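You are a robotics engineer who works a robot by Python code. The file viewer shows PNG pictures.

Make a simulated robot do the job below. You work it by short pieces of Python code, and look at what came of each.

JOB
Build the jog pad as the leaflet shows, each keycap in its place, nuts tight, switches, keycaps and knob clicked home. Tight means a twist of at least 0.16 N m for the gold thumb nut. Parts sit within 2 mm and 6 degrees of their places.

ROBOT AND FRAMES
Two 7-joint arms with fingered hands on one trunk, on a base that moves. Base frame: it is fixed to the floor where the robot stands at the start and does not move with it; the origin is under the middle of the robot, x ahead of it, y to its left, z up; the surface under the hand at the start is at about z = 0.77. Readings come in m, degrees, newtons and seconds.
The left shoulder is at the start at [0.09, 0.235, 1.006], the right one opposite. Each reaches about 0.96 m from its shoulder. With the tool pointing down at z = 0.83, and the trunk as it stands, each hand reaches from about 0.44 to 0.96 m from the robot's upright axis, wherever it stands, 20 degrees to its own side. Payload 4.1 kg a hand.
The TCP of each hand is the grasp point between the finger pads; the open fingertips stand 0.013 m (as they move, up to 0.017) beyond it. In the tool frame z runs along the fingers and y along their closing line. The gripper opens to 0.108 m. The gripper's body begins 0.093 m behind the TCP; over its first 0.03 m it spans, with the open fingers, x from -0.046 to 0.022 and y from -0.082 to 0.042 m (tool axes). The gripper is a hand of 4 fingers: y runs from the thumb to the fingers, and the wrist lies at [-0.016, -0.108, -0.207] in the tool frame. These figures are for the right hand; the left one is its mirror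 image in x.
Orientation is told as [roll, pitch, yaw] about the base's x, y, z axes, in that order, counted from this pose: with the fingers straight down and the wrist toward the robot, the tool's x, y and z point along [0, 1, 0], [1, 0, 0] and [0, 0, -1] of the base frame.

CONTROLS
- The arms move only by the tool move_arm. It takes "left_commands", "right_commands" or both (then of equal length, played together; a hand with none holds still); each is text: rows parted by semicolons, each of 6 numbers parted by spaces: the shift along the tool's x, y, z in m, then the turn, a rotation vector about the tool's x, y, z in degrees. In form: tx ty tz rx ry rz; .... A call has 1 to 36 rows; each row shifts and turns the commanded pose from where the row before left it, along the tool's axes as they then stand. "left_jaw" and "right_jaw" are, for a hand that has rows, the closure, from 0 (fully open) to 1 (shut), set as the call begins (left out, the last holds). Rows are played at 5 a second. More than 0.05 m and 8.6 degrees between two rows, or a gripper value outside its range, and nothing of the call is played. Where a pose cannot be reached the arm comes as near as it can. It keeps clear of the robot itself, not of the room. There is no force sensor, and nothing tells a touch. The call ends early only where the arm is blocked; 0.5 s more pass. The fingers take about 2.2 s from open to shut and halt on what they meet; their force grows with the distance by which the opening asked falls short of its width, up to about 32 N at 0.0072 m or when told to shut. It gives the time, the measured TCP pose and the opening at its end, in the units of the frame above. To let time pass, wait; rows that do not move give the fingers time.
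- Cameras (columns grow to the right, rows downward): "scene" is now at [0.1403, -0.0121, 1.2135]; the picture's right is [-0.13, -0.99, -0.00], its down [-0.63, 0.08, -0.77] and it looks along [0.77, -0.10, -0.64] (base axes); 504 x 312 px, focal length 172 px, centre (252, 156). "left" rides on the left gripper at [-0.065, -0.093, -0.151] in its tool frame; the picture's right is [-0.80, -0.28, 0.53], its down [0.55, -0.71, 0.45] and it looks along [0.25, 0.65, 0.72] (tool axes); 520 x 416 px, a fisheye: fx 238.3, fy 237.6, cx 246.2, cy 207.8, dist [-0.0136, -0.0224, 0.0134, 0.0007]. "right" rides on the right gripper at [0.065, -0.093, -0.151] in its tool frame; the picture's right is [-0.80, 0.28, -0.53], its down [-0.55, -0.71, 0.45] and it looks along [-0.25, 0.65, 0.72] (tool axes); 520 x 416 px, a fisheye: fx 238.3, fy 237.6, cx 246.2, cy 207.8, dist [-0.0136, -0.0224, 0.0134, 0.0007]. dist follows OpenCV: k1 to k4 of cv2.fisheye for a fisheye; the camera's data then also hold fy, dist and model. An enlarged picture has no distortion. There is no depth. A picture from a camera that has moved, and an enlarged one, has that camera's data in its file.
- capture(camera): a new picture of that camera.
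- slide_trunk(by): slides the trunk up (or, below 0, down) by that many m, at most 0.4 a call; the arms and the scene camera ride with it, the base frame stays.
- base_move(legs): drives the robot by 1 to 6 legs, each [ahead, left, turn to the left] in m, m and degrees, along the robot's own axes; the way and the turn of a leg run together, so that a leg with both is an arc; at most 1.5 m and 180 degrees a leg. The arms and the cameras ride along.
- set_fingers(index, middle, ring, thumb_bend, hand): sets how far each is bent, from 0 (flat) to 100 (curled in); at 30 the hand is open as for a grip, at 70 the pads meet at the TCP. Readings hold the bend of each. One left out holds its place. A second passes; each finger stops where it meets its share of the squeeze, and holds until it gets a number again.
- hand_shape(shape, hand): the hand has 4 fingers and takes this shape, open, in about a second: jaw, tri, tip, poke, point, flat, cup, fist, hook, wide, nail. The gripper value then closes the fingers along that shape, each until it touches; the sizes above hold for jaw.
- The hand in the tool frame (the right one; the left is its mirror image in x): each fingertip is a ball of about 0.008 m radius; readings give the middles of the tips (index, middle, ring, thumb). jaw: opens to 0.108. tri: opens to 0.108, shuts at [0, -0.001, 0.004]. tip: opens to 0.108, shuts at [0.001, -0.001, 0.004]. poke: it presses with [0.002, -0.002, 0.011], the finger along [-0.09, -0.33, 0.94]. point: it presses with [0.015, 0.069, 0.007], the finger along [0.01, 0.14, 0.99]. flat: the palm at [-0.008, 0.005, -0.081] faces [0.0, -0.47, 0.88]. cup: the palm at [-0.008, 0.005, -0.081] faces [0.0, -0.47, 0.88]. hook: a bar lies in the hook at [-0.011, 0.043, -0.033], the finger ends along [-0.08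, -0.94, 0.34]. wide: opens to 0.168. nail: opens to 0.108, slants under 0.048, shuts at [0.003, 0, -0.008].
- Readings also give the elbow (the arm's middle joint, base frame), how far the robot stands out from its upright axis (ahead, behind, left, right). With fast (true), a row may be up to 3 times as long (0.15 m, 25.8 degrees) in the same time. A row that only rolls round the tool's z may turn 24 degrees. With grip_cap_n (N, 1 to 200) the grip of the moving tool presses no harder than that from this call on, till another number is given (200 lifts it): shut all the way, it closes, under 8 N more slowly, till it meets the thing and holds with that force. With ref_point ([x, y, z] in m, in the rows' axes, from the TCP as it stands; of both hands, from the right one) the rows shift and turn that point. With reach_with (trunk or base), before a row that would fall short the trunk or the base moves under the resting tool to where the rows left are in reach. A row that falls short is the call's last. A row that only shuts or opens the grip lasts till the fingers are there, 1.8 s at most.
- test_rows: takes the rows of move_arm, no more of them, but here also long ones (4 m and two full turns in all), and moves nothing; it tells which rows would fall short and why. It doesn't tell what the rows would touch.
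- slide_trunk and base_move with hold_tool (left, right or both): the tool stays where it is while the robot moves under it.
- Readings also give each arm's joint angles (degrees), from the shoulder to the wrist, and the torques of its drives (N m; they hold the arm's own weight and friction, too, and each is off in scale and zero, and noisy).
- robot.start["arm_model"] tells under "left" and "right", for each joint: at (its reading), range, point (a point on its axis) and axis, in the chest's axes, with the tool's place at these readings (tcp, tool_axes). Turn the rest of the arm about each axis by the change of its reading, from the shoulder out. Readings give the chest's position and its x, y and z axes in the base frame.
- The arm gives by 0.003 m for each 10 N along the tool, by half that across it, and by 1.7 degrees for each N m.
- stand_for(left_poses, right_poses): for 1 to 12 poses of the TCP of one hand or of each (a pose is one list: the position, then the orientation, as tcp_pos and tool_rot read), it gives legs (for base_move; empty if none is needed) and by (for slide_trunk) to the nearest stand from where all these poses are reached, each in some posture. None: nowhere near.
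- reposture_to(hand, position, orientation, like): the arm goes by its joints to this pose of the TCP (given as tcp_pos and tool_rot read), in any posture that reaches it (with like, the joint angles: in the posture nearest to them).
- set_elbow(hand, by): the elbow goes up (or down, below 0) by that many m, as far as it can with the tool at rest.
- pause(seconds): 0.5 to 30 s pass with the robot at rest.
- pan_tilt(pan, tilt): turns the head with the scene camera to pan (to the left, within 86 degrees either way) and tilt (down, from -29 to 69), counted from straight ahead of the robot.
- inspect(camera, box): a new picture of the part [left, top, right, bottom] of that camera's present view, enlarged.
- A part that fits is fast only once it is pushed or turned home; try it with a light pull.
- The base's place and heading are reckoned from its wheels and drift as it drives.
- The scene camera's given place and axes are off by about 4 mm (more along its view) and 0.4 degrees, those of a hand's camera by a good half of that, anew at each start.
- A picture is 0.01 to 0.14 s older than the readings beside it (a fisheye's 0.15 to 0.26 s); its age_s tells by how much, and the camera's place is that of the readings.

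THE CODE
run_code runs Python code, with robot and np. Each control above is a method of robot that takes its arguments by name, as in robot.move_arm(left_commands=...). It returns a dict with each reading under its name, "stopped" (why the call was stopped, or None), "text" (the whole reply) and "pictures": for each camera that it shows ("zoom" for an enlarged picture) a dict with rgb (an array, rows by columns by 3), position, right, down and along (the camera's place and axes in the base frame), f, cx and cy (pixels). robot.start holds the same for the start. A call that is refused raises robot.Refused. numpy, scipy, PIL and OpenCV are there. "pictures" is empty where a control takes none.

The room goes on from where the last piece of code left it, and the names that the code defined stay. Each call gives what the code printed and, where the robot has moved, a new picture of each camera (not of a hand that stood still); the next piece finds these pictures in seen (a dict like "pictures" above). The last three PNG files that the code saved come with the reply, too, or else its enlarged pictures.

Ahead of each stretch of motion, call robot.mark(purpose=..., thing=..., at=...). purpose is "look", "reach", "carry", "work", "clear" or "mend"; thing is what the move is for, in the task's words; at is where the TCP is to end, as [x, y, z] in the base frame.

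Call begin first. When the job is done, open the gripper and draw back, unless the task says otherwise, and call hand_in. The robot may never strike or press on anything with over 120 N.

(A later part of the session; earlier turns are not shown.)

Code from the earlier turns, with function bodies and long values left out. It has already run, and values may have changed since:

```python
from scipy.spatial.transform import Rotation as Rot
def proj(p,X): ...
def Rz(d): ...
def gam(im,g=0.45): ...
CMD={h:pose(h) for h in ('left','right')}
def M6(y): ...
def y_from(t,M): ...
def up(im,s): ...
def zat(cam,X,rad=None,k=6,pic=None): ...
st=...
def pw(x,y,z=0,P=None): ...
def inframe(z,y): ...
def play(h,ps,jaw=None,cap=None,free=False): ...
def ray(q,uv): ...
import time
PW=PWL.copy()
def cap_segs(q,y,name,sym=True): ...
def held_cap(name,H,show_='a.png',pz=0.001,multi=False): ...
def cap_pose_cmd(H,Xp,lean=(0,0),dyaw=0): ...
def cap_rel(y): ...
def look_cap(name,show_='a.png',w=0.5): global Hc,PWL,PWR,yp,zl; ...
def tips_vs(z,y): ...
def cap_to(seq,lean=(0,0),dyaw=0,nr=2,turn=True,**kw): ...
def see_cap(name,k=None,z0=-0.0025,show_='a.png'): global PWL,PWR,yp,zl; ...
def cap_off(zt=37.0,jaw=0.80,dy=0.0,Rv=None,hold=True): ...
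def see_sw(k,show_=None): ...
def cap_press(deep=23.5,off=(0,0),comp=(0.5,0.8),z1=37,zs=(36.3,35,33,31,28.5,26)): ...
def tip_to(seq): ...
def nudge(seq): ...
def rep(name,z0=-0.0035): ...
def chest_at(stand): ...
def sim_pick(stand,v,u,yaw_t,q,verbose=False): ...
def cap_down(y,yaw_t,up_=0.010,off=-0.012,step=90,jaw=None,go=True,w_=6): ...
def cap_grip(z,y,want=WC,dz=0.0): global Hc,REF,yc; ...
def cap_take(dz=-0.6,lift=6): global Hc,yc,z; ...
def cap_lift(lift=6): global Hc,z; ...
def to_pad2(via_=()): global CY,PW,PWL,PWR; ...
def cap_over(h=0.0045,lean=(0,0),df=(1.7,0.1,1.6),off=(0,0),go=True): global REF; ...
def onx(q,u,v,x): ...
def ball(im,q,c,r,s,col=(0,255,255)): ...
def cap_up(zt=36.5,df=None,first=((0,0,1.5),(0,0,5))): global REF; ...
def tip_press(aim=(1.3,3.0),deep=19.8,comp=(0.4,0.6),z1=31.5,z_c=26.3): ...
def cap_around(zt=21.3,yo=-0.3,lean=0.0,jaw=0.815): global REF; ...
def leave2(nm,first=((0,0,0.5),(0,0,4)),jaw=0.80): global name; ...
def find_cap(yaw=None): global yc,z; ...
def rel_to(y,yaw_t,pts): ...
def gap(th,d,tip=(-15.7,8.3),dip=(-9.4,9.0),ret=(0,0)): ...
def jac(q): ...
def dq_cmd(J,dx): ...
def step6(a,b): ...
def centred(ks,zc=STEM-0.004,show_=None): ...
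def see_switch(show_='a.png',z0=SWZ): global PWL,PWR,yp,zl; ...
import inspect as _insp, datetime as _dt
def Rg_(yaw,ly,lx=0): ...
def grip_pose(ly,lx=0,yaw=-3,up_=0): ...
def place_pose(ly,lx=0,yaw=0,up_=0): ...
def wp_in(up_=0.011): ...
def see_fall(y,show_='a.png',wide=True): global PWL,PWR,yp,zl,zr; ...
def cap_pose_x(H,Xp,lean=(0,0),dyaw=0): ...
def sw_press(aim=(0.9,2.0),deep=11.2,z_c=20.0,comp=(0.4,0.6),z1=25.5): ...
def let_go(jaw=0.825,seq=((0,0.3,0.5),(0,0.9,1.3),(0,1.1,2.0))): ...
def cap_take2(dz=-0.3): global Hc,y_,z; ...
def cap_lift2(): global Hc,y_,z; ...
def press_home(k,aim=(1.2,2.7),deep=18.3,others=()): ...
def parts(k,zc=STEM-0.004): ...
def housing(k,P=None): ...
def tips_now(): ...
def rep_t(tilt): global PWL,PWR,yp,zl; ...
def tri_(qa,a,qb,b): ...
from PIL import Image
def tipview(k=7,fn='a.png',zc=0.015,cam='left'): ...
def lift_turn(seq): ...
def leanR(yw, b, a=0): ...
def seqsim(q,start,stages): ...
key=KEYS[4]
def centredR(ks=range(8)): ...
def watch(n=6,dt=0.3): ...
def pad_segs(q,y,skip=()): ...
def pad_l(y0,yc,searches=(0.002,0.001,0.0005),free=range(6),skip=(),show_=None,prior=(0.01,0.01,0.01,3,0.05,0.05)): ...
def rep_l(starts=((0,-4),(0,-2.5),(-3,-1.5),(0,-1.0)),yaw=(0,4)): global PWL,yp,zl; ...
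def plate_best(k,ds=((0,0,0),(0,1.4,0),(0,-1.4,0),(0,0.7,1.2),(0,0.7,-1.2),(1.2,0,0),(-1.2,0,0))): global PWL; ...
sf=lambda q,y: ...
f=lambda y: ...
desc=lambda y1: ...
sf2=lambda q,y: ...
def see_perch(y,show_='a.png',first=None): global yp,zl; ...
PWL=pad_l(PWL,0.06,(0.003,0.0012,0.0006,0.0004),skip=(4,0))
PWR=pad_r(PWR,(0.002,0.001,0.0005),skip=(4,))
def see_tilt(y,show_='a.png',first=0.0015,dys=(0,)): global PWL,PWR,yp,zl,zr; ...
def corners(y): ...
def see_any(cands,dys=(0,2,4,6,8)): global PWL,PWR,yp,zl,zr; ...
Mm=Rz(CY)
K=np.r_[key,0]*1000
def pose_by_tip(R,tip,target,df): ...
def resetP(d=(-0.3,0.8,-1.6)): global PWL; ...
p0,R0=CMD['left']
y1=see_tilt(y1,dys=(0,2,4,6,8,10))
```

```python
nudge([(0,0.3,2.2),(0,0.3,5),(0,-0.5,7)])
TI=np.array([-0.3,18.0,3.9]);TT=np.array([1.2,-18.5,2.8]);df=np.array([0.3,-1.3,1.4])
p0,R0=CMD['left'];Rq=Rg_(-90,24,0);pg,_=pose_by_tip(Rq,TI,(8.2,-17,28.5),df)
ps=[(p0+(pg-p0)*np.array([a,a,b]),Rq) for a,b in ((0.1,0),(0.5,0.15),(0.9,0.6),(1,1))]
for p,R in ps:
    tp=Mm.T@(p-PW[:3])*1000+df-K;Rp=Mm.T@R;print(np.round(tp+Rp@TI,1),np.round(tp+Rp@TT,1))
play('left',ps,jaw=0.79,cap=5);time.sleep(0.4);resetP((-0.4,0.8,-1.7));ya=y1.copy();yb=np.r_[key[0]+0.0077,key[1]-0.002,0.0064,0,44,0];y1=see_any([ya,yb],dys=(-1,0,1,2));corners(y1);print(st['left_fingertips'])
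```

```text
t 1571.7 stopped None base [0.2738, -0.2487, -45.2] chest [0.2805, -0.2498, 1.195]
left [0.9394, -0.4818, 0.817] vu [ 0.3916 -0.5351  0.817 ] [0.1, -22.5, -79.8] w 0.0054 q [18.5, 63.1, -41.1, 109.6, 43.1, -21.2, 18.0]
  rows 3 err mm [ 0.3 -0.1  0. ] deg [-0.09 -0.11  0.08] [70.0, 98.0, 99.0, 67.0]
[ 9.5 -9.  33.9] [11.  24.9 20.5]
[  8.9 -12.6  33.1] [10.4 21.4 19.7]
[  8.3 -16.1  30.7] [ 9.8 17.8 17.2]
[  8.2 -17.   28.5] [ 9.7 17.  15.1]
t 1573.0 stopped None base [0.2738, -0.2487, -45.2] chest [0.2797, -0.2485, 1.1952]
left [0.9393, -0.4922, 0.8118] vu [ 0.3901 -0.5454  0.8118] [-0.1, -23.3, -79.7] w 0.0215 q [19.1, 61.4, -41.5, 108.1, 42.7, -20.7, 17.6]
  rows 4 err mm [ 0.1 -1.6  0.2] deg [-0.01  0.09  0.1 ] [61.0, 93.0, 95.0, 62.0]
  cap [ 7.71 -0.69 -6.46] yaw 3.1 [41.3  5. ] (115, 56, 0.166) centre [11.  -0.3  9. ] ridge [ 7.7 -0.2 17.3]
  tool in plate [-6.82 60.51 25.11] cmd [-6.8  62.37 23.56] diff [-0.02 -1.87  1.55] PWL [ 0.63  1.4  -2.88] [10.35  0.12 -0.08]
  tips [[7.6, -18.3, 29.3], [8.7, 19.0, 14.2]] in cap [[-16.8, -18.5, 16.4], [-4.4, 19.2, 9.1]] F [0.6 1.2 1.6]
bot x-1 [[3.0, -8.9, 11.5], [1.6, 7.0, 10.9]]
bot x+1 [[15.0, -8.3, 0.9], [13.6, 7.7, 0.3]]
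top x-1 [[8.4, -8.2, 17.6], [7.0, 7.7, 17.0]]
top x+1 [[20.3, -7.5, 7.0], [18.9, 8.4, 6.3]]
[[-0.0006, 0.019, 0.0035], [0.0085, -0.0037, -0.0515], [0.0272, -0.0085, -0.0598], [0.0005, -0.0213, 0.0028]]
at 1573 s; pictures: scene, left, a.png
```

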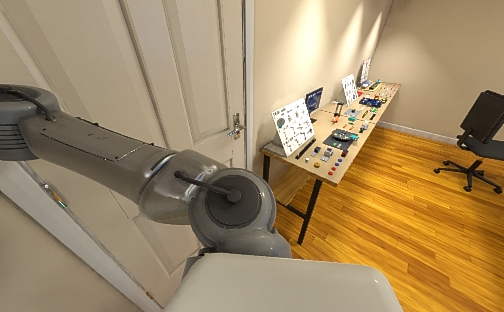

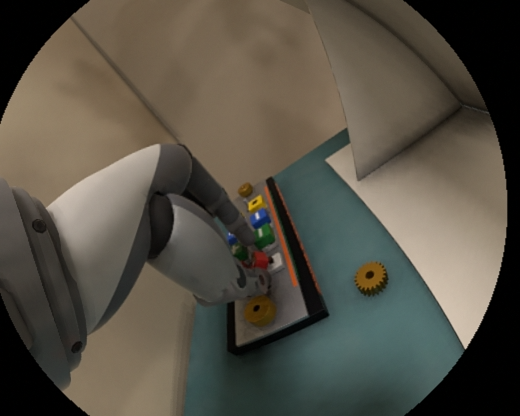

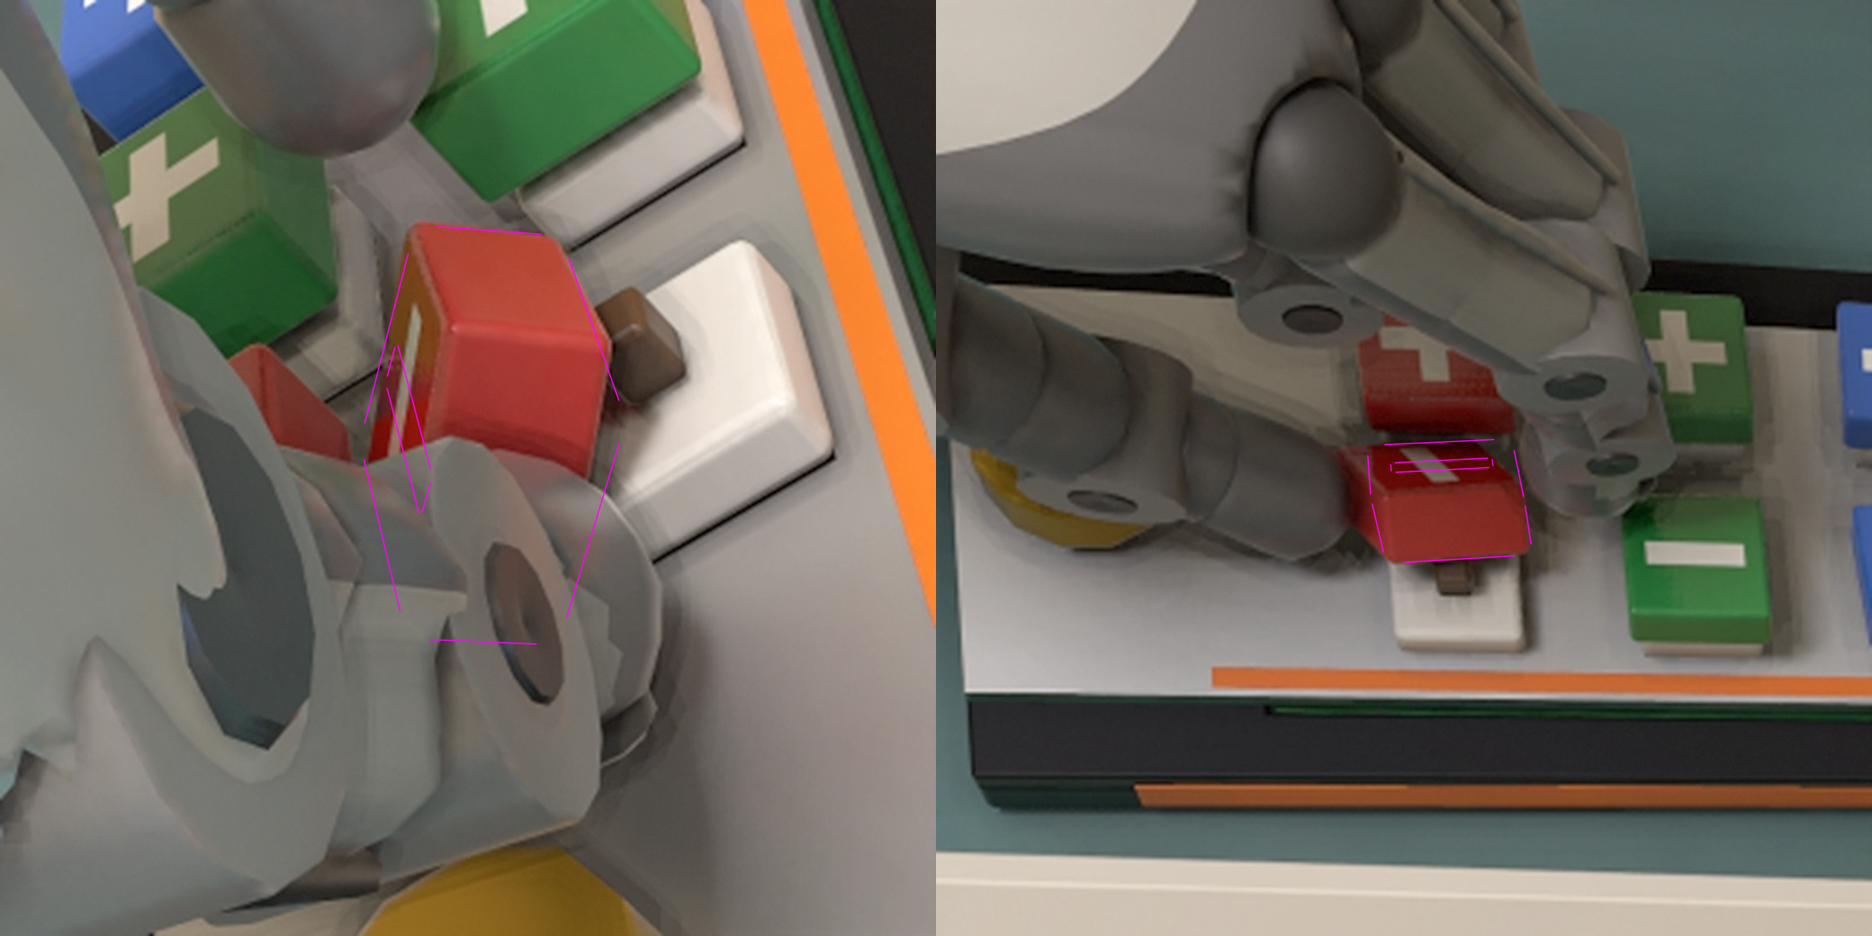

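```python
zl=zat('left',pw(key[0]+0.009,key[1]+0.001,0.012,PWL),k=9);zr=zat('right',pw(key[0]+0.009,key[1]+0.001,0.012,PWR),k=18)
Image.fromarray(up(gam(zl['rgb'],0.6),2)).save('a.png');Image.fromarray(up(gam(zr['rgb'],0.5),2)).save('b.png')
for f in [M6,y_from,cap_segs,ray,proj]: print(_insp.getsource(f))
```

```text
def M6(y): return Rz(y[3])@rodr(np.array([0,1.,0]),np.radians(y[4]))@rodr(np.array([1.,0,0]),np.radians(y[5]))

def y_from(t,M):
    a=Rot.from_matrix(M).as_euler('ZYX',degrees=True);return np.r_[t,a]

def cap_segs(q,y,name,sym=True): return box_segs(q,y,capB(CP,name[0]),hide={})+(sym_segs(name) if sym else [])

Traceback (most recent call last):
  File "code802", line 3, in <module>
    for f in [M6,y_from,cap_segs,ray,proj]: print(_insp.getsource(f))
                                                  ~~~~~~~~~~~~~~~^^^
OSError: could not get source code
at 1573 s; pictures: a.png, b.png
```

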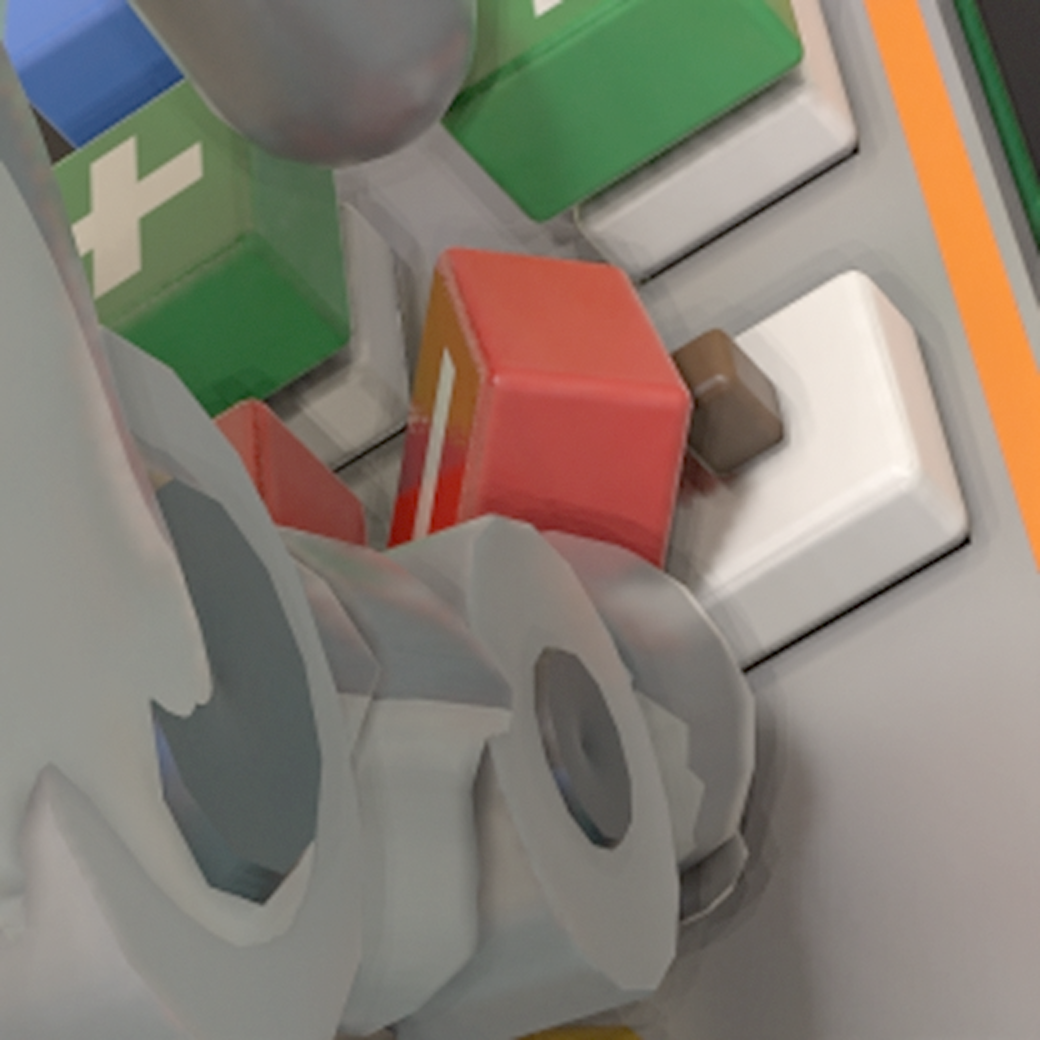

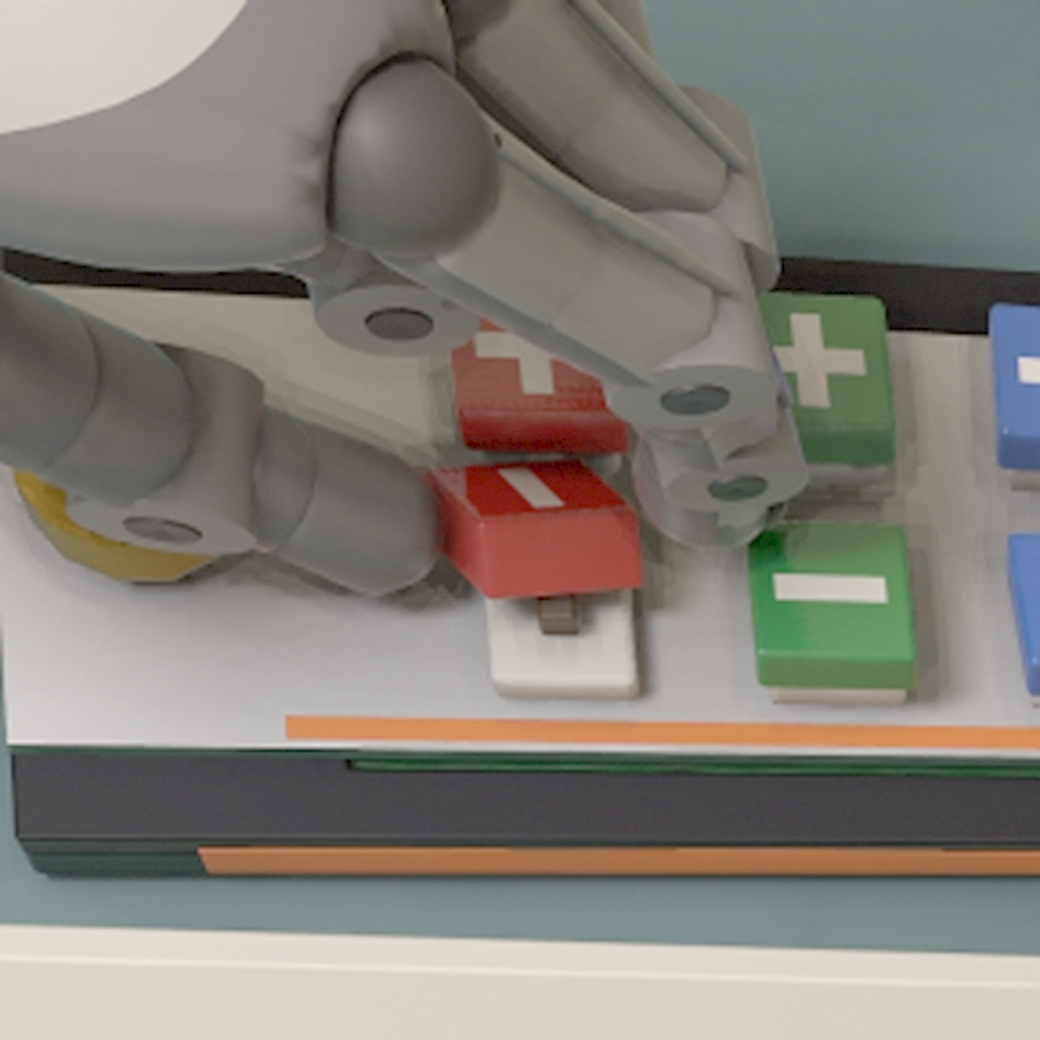

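```python
from scipy.optimize import least_squares
Q=[inframe(zl,PWL),inframe(zr,PWR)];h=0.0086
# local y: from the upper edge down to the lower edge; local x: toward the rear
obsR={(-h,-h,.0096):(482,516),(h,-h,.0096):(636,508),(h,h,.0096):(580,461),(-h,h,.0096):(433,470),(-h,-h,.0003):(484,596),(h,-h,.0003):(640,584)}
obsL={(-h,-h,.0096):(490,378),(h,-h,.0096):(445,250),(-h,-h,.0003):(690,400),(h,-h,.0003):(618,267)}
def res(v):
    M=Rot.from_rotvec(v[3:]).as_matrix();r=[]
    for q,o in ((Q[0],obsL),(Q[1],obsR)):
        P=np.array(list(o.keys()))@M.T+v[:3];r+=list((proj(q,P)-np.array(list(o.values()))/2).ravel())
    return np.array(r)
M0=M6([0,0,0,0,44,0])@Rz(-75);s=least_squares(res,np.r_[key[0]+0.008,key[1]+0.002,0.008,Rot.from_matrix(M0).as_rotvec()],x_scale=[.001]*3+[.1]*3);print(np.round(s.fun,1))
ya=y_from(s.x[:3],Rot.from_rotvec(s.x[3:]).as_matrix());print(ya);resetP((0.2,1.2,-2.2));y1=see_tilt(ya);corners(y1);print(np.round(M6(y1),2))
```

```text
[-0.4  0.7 -2.2 -0.5 -1.4 -0.2  1.9  0.6 -1.4  2.6 -0.4  1.4  1.3 -0.2 -2.3 -0.3  2.   0.9  1.1  0.9]
[ -0.0088   0.0615   0.0077 -76.3642  13.0979 -41.7025]
  cap [ 6.17  1.71 -3.71] yaw -75.7 [42.8 -0.6] (147, 142, 0.027) centre [ 9.6  1.7 11.7] ridge [10.4  9.1 16.5]
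  tool in plate [-6.79 60.48 25.11] cmd [-6.8  62.37 23.56] diff [ 0.01 -1.89  1.55] PWL [ 0.59  1.44 -2.92] [10.34  0.12 -0.05]
  tips [[7.6, -18.4, 29.3], [8.7, 19.0, 14.2]] in cap [[14.2, -19.4, 16.8], [-17.1, 3.6, 6.1]] F [0.6 1.2 1.6]
bot x-1 [[-0.7, 6.5, 15.6], [10.4, 11.9, 5.4]]
bot x+1 [[3.2, -8.5, 11.9], [14.2, -3.1, 1.7]]
top x-1 [[4.8, 6.5, 21.6], [15.9, 11.8, 11.4]]
top x+1 [[8.7, -8.6, 17.8], [19.8, -3.2, 7.6]]
[[ 0.24  0.69  0.68]
 [-0.94  0.34 -0.01]
 [-0.24 -0.64  0.73]]
at 1573 s; pictures: a.png
```

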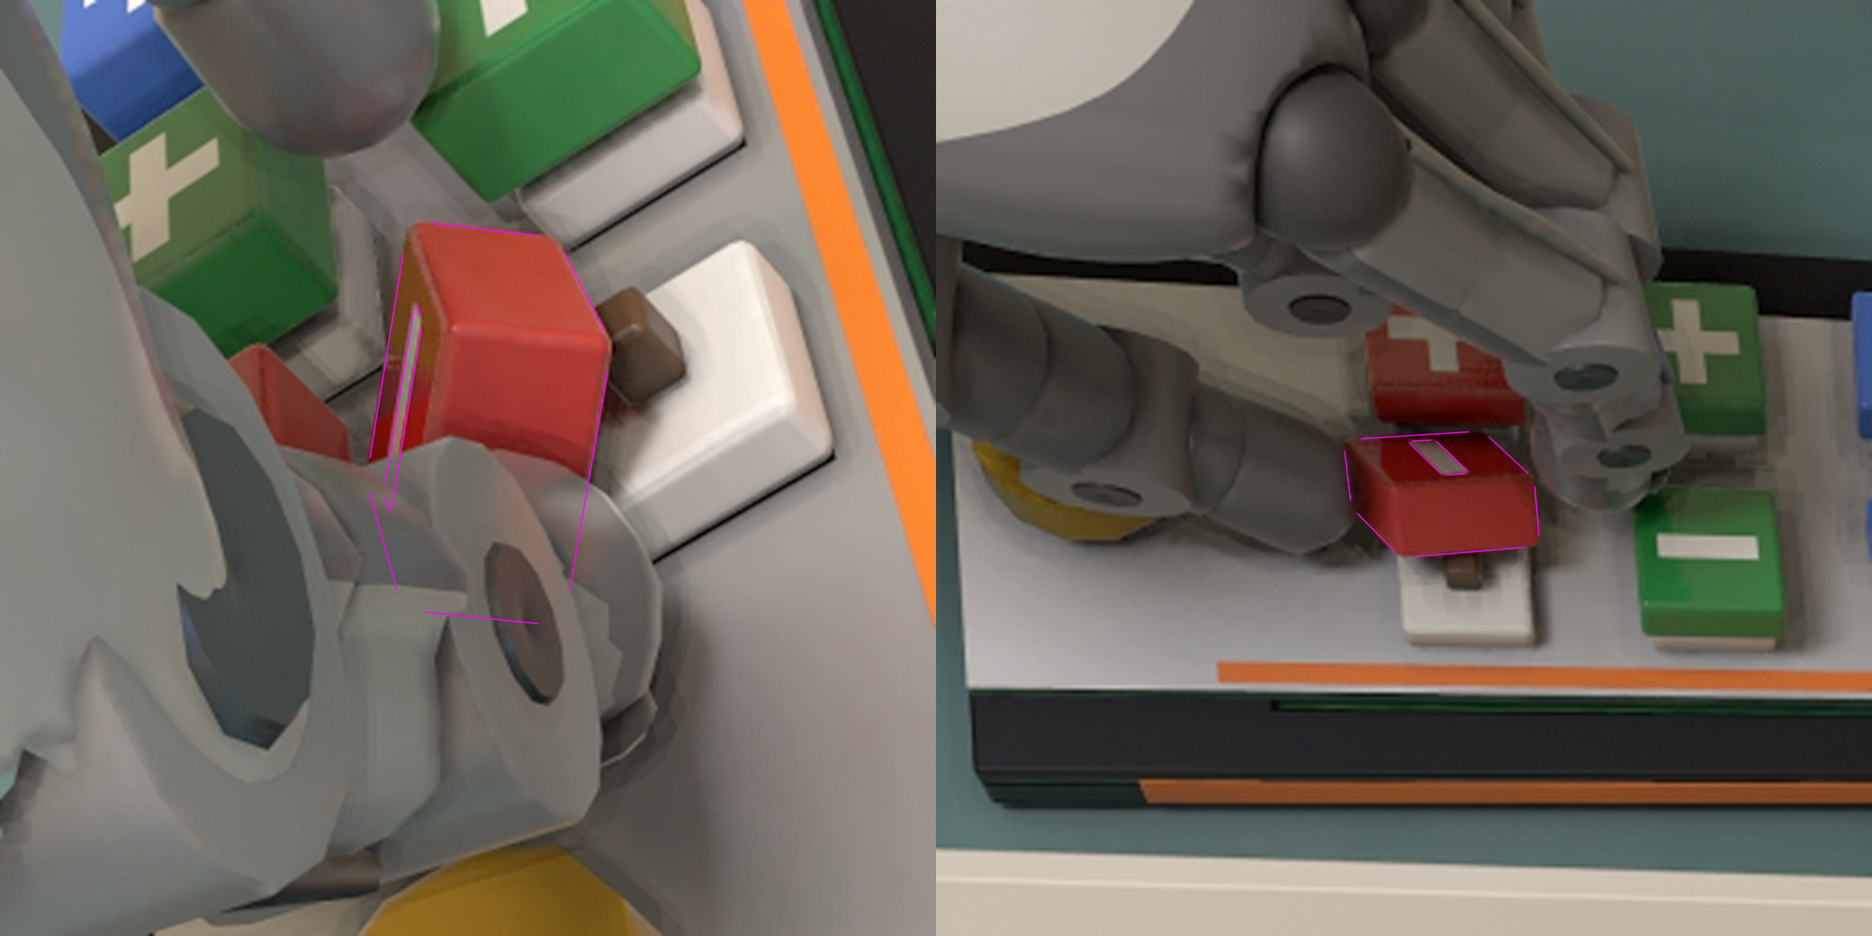

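```python
TI=np.array([-0.5,19,3.6]);TT=np.array([0.6,-21,2.8]);df=np.array([0.2,-1.7,1.4])
ps=[pose_by_tip(Rg_(-90,l,0),TI,t,df) for l,t in ((23.5,(7.8,-16.3,29.3)),(22,(8.2,-14.5,29)),(18,(8.7,-13.7,28.3)),(13,(9.2,-13.5,27.6)),(8,(9.5,-13.5,27)))]
for p,R in ps:
    tp=Mm.T@(p-PW[:3])*1000+df-K;Rp=Mm.T@R;print(np.round(tp+Rp@TI,1),np.round(tp+Rp@TT,1))
play('left',ps);time.sleep(0.6);resetP((-0.4,0.7,-2))
Mb=M6([0,0,0,0,44,0])@Rz(-90);yb=y_from(np.r_[key[0]+0.0077,key[1]+0.002,0.0064],Mb);y1=see_any([yb,y1],dys=(0,2,4));corners(y1)
```

```text
[  7.8 -16.3  29.3] [ 8.9 20.9 14.5]
[  8.2 -14.5  29. ] [ 9.3 23.  15.1]
[  8.7 -13.7  28.3] [ 9.8 24.6 16.9]
[  9.2 -13.5  27.6] [10.3 25.7 19.5]
[  9.5 -13.5  27. ] [10.6 26.2 22.2]
t 1574.4 stopped None base [0.2738, -0.2487, -45.2] chest [0.2799, -0.25, 1.1956]
left [0.9409, -0.4869, 0.8153] vu [ 0.3924 -0.5404  0.8153] [0.1, -8.1, -79.7] w 0.0216 q [30.2, 64.7, -48.8, 109.3, 51.3, -36.7, 18.7]
  rows 5 err mm [ 1.  -1.6  0.8] deg [-0.11 -0.12  0.15] [61.0, 93.0, 95.0, 62.0]
  cap [ 6.37  2.25 -4.07] yaw -78.0 [42.3  0.2] (166, 153, 0.024) centre [ 9.7  2.3 11.3] ridge [10.8 10.  15.7]
  tool in plate [-5.32 64.65 27.2 ] cmd [-5.2  67.52 26.53] diff [-0.12 -2.86  0.67] PWL [ 1.58  2.98 -3.09] [10.24 -0.17  2.05]
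  tips [[9.1, -14.7, 27.1], [10.9, 23.8, 21.5]] in cap [[13.3, -15.3, 16.2], [-22.3, 0.1, 13.4]] F [1.2 0.5 0.1]
bot x-1 [[-0.3, 7.8, 14.9], [11.0, 12.1, 4.6]]
bot x+1 [[2.9, -7.6, 12.0], [14.3, -3.3, 1.7]]
top x-1 [[5.1, 7.8, 20.9], [16.5, 12.2, 10.6]]
top x+1 [[8.4, -7.6, 18.0], [19.7, -3.2, 7.6]]
at 1574 s; pictures: scene, left, a.png
```

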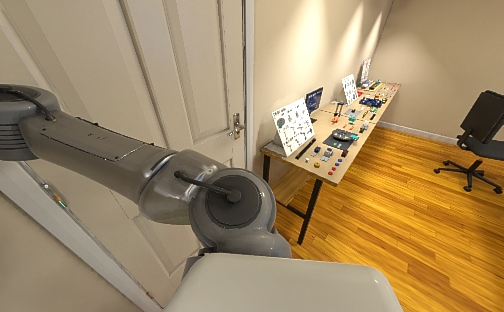

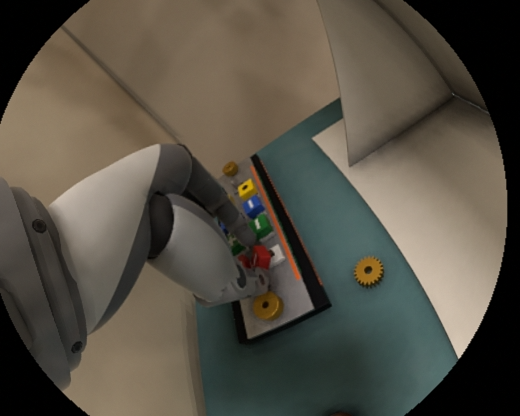

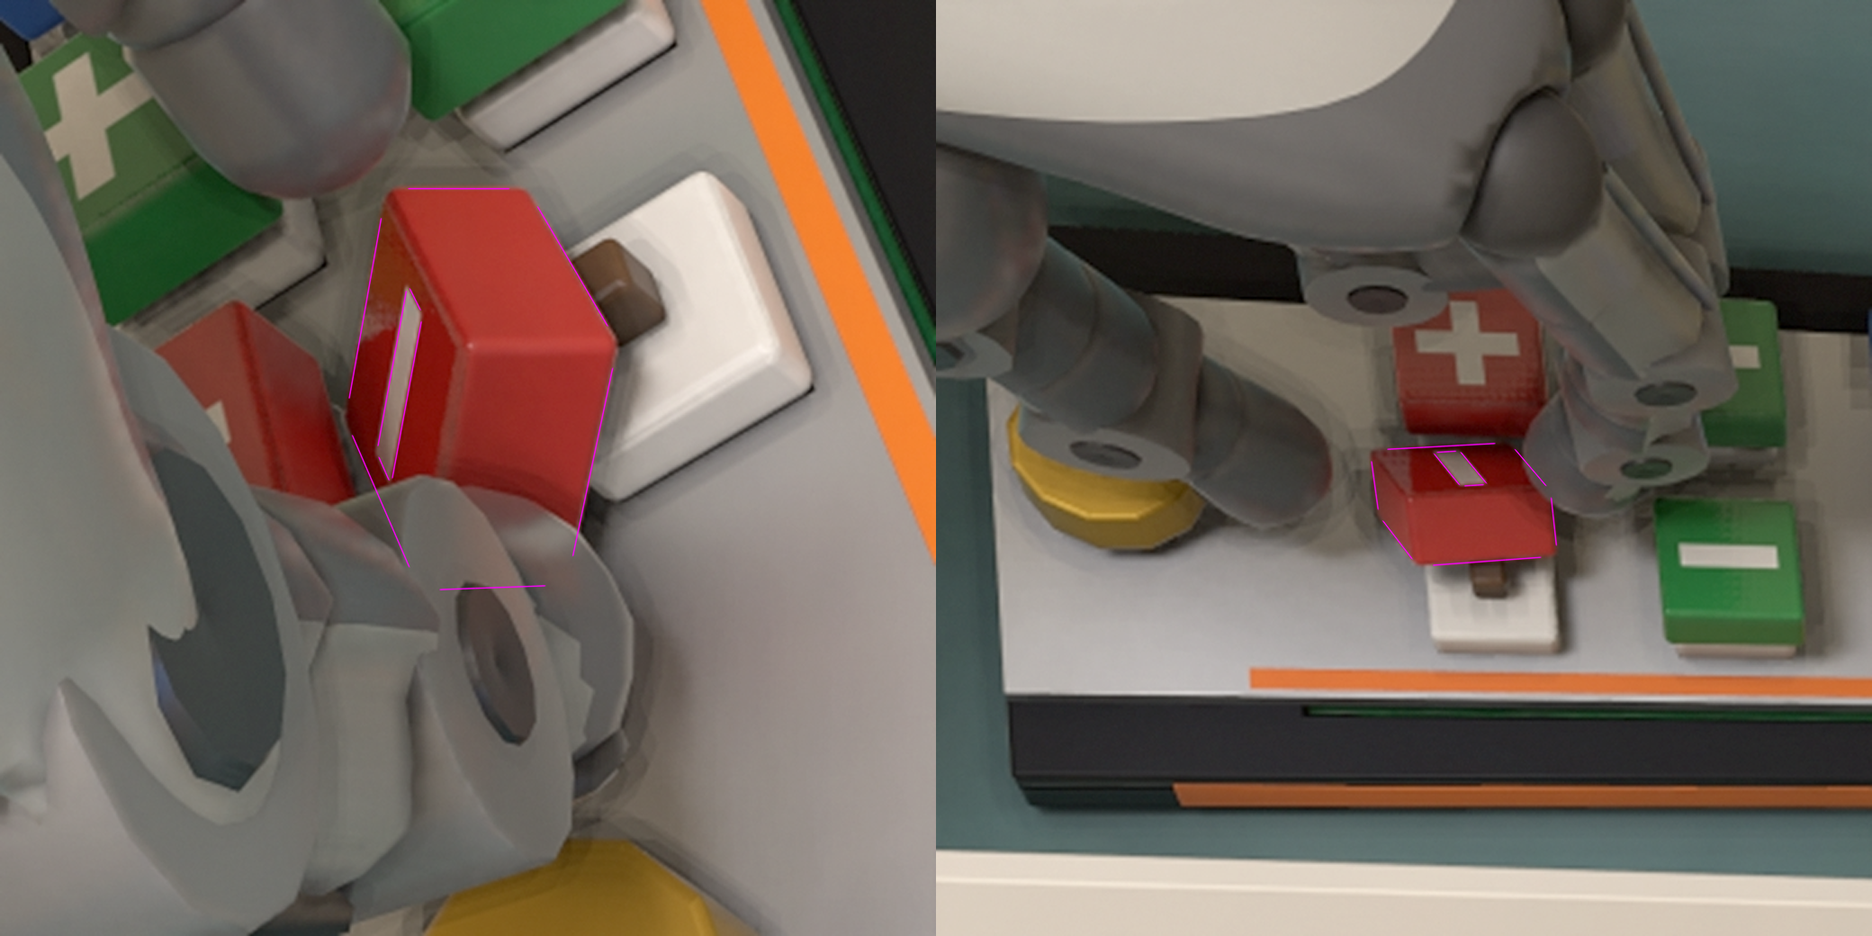

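```python
TI=np.array([-0.5,18.3,3.6]);TT=np.array([0.6,-19.5,2.8]);df=np.array([0.2,-2.0,1.3])
ps=[pose_by_tip(Rg_(-90,l,0),TI,t,df) for l,t in ((7,(9,-15.5,25.3)),(6,(8.8,-15.6,23.3)),(5.5,(8.8,-14.6,22.2)),(5,(8.8,-13,21.8)),(5,(8.8,-11.6,21.8)),(5,(8.8,-11,21.8)))]
play('left',ps,jaw=0.80,cap=5);time.sleep(0.5);resetP((-0.4,1.0,-2));y1=see_any([yb,y1],dys=(0,2,4));corners(y1);print(st['left_fingertips'])
```

```text
t 1575.8 stopped None base [0.2738, -0.2487, -45.2] chest [0.2799, -0.2495, 1.1956]
left [0.9384, -0.485, 0.8104] vu [ 0.3902 -0.5382  0.8104] [-0.2, -5.1, -79.7] w 0.0208 q [32.1, 64.6, -50.2, 108.9, 53.4, -39.6, 18.3]
  rows 6 err mm [-0.4 -1.6 -0.1] deg [-0.14  0.18  0.12] [61.0, 93.0, 95.0, 63.0]
  cap [ 7.7   5.34 -5.18] yaw -90.6 [43.6 -0.1] (164, 127, 0.045) centre [11.1  5.3 10.1] ridge [14.  13.3 13. ]
  tool in plate [-5.78 66.8  23.84] cmd [-5.9  69.54 22.49] diff [ 0.12 -2.74  1.35] PWL [ 0.    1.81 -0.92] [10.33  0.2  -0.05]
  tips [[8.7, -12.4, 22.0], [9.7, 25.7, 18.6]] in cap [[17.8, -9.7, 11.9], [-20.3, -7.1, 10.1]] F [ 0.9 -0.5 -1.3]
bot x-1 [[2.6, 13.4, 12.6], [14.2, 13.2, 1.6]]
bot x+1 [[2.4, -2.6, 12.7], [14.0, -2.8, 1.7]]
top x-1 [[8.2, 13.4, 18.5], [19.8, 13.2, 7.5]]
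top x+1 [[8.0, -2.6, 18.6], [19.6, -2.8, 7.6]]
[[-0.0006, 0.019, 0.0035], [0.0085, -0.0037, -0.0515], [0.0272, -0.0085, -0.0598], [0.0005, -0.0193, 0.0036]]
at 1576 s; pictures: scene, left, a.png
```

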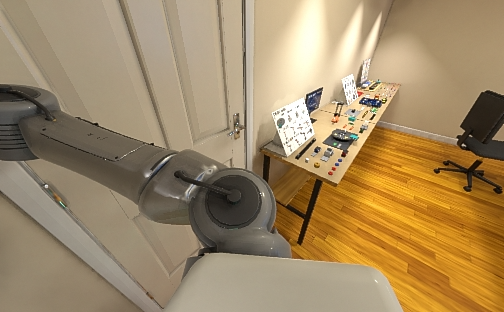

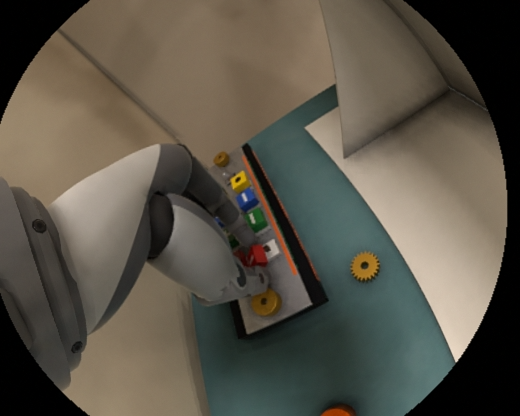

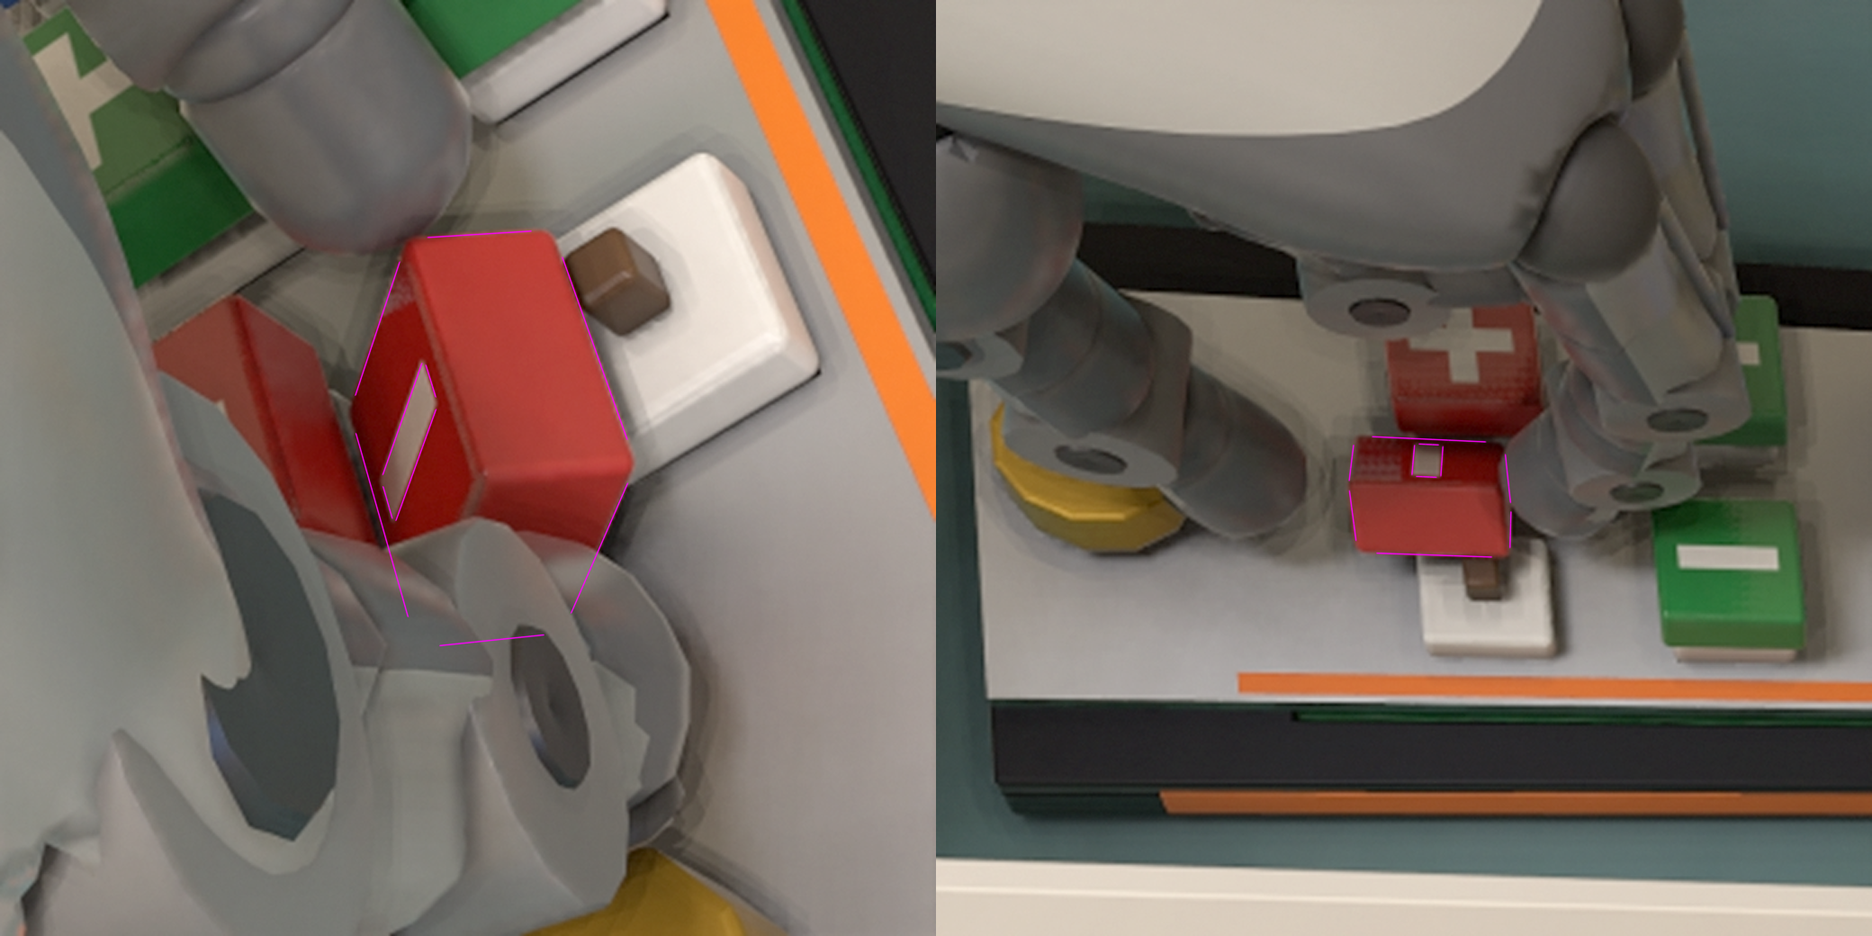

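```python
TI=np.array([-0.6,19,3.5]);TT=np.array([0.5,-19.3,3.6]);df=np.array([0.1,-2.3,1.35])
ps=[pose_by_tip(Rg_(-90,l,0),TI,t,df) for l,t in ((4.5,(8.8,-12.7,20.3)),(3.5,(8.9,-12.7,18)),(3,(8.9,-12.7,16.6)),(3,(8.9,-12.7,16.3)))]
play('left',ps);time.sleep(0.4);resetP((-0.2,1.4,-1.5));y1=see_tilt(y1);corners(y1);print(st['left_fingertips'])
```

```text
t 1576.7 stopped None base [0.2738, -0.2487, -45.2] chest [0.2799, -0.2499, 1.1955]
left [0.9395, -0.4857, 0.8074] vu [ 0.3912 -0.539   0.8074] [-0.2, -2.9, -79.8] w 0.0204 q [34.1, 64.3, -52.2, 107.9, 54.3, -40.8, 18.4]
  rows 4 err mm [ 0.2 -1.5  1.9] deg [0.06 0.21 0.03] [61.0, 93.0, 95.0, 63.0]
  cap [ 7.68  5.55 -5.08] yaw -91.6 [45.6 -1. ] (163, 143, 0.051) centre [11.2  5.5 10.1] ridge [14.3 13.4 12.9]
  tool in plate [-5.5  66.08 20.31] cmd [-5.6  68.76 17.45] diff [ 0.1  -2.68  2.86] PWL [-0.1   2.12 -2.28] [10.28 -0.01  0.44]
  tips [[8.9, -13.1, 18.0], [10.3, 24.7, 16.2]] in cap [[18.6, -6.9, 9.2], [-19.2, -5.4, 8.2]] F [ 1.  -1.1 -0.7]
bot x-1 [[2.9, 13.7, 12.9], [14.1, 13.4, 1.5]]
bot x+1 [[2.5, -2.3, 13.0], [13.7, -2.6, 1.6]]
top x-1 [[8.7, 13.6, 18.6], [19.9, 13.2, 7.2]]
top x+1 [[8.3, -2.4, 18.6], [19.5, -2.8, 7.2]]
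[[-0.0006, 0.019, 0.0035], [0.0085, -0.0037, -0.0515], [0.0272, -0.0085, -0.0598], [0.0008, -0.0188, 0.003]]
at 1577 s; pictures: scene, left, a.png
```

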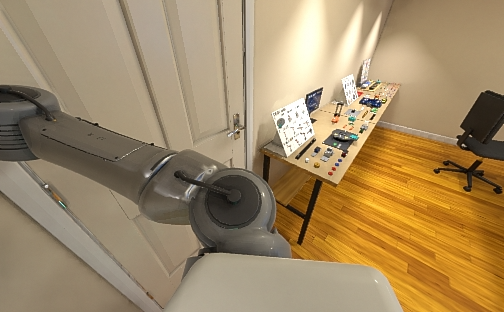

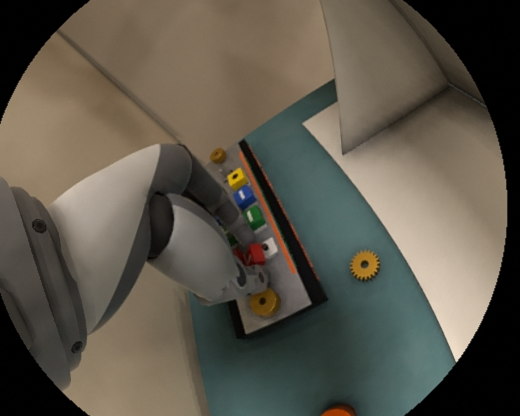

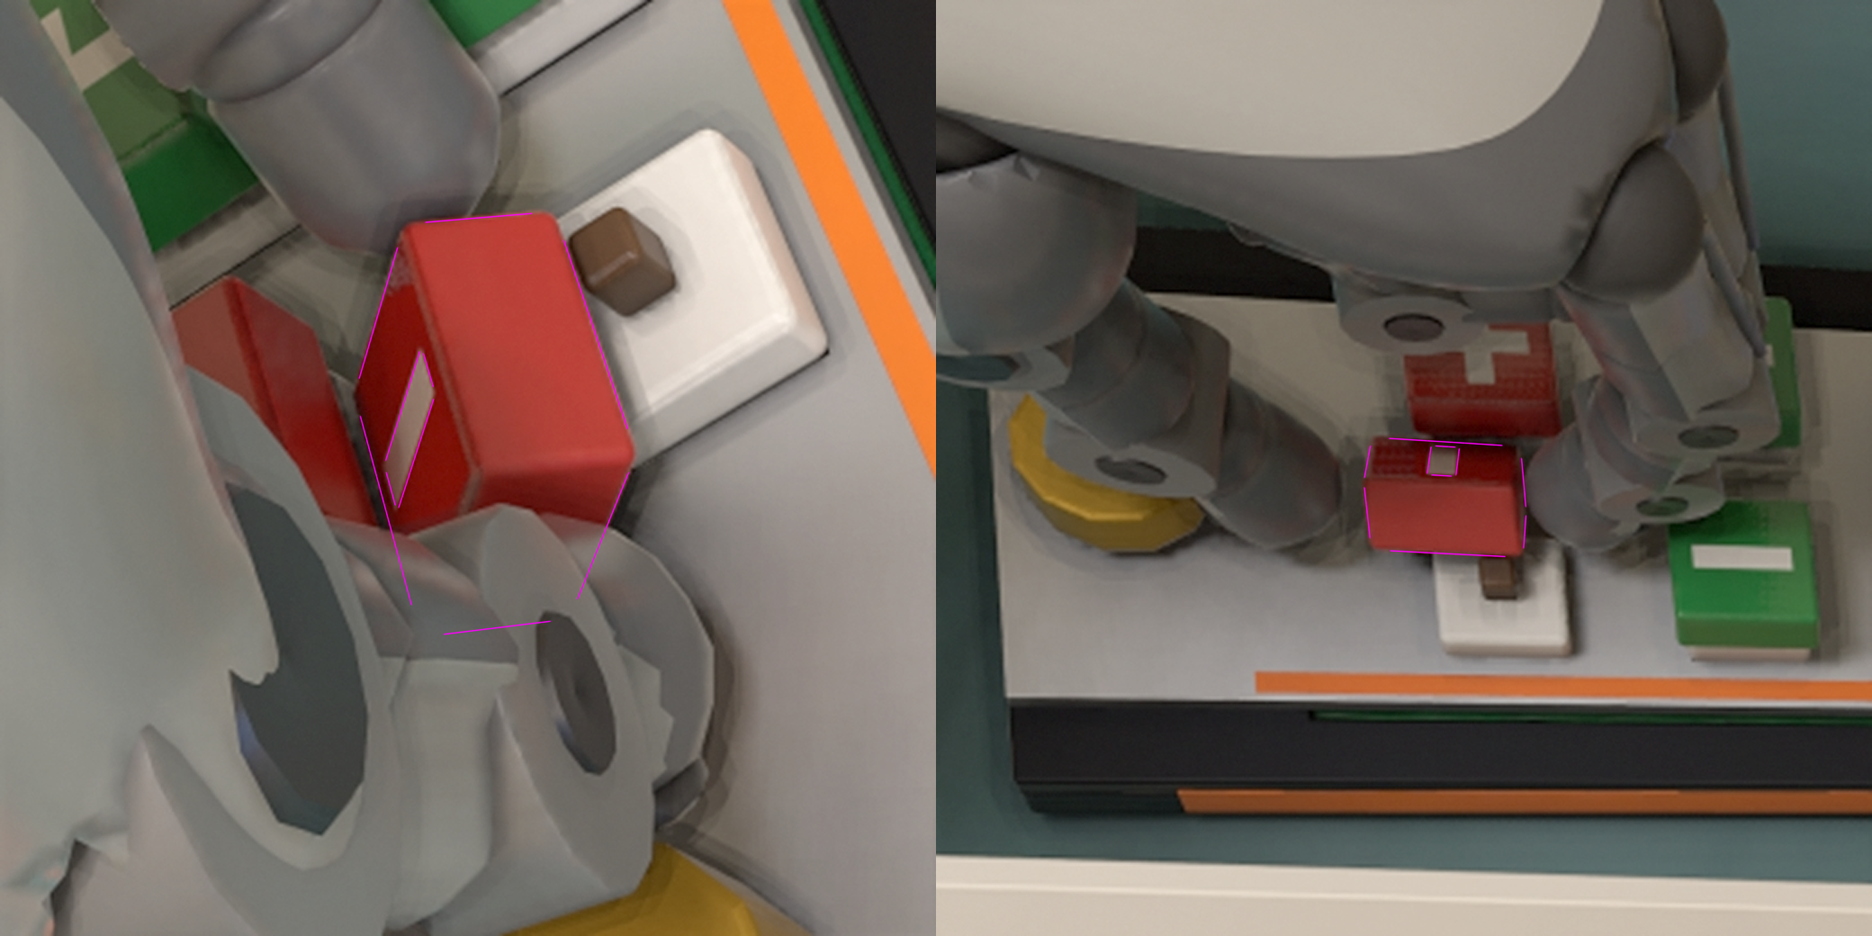

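```python
p0,R0=CMD['left'];play('left',[(p0+Mm@np.array([-0.3,0,-0.9])/1000,R0)]+[(p0+Mm@np.array([-0.4,-0.2,-1.2])/1000,R0)]*4,jaw=1.0,cap=4);time.sleep(0.4);resetP((-0.2,1.6,-1.8));y1=see_tilt(y1);corners(y1);print(st['left_fingertips'])
```

```text
t 1578.3 stopped None base [0.2738, -0.2487, -45.2] chest [0.2799, -0.2497, 1.1955]
left [0.9382, -0.486, 0.8051] vu [ 0.3898 -0.5392  0.8051] [-0.2, -2.9, -79.7] w 0.0119 q [33.9, 64.3, -52.2, 107.8, 54.2, -40.7, 18.3]
  rows 5 err mm [-0.7 -1.6  0.8] deg [0.06 0.21 0.13] [64.0, 97.0, 100.0, 66.0]
  cap [ 7.46  7.01 -5.18] yaw -94.3 [43.7 -0.3] (137, 107, 0.045) centre [10.9  7.  10.1] ridge [14.3 14.9 12.5]
  tool in plate [-6.06 67.84 19.97] cmd [-6.   68.56 16.25] diff [-0.06 -0.71  3.71] PWL [-0.11 -0.82 -2.22] [10.24  0.41 -0.34]
  tips [[8.4, -7.8, 15.8], [8.4, 23.8, 16.2]] in cap [[15.3, -4.3, 7.4], [-16.2, -7.6, 7.6]] F [1.8 0.9 1.4]
bot x-1 [[2.9, 15.7, 12.2], [14.4, 14.2, 1.2]]
bot x+1 [[1.7, -0.2, 13.2], [13.2, -1.7, 2.2]]
top x-1 [[8.5, 15.7, 18.0], [20.0, 14.1, 7.0]]
top x+1 [[7.3, -0.2, 19.0], [18.8, -1.8, 8.0]]
[[-0.0006, 0.0154, 0.0049], [0.0086, -0.0023, -0.0581], [0.0278, -0.0077, -0.0672], [-0.0005, -0.0161, 0.003]]
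at 1578 s; pictures: scene, left, a.png
```

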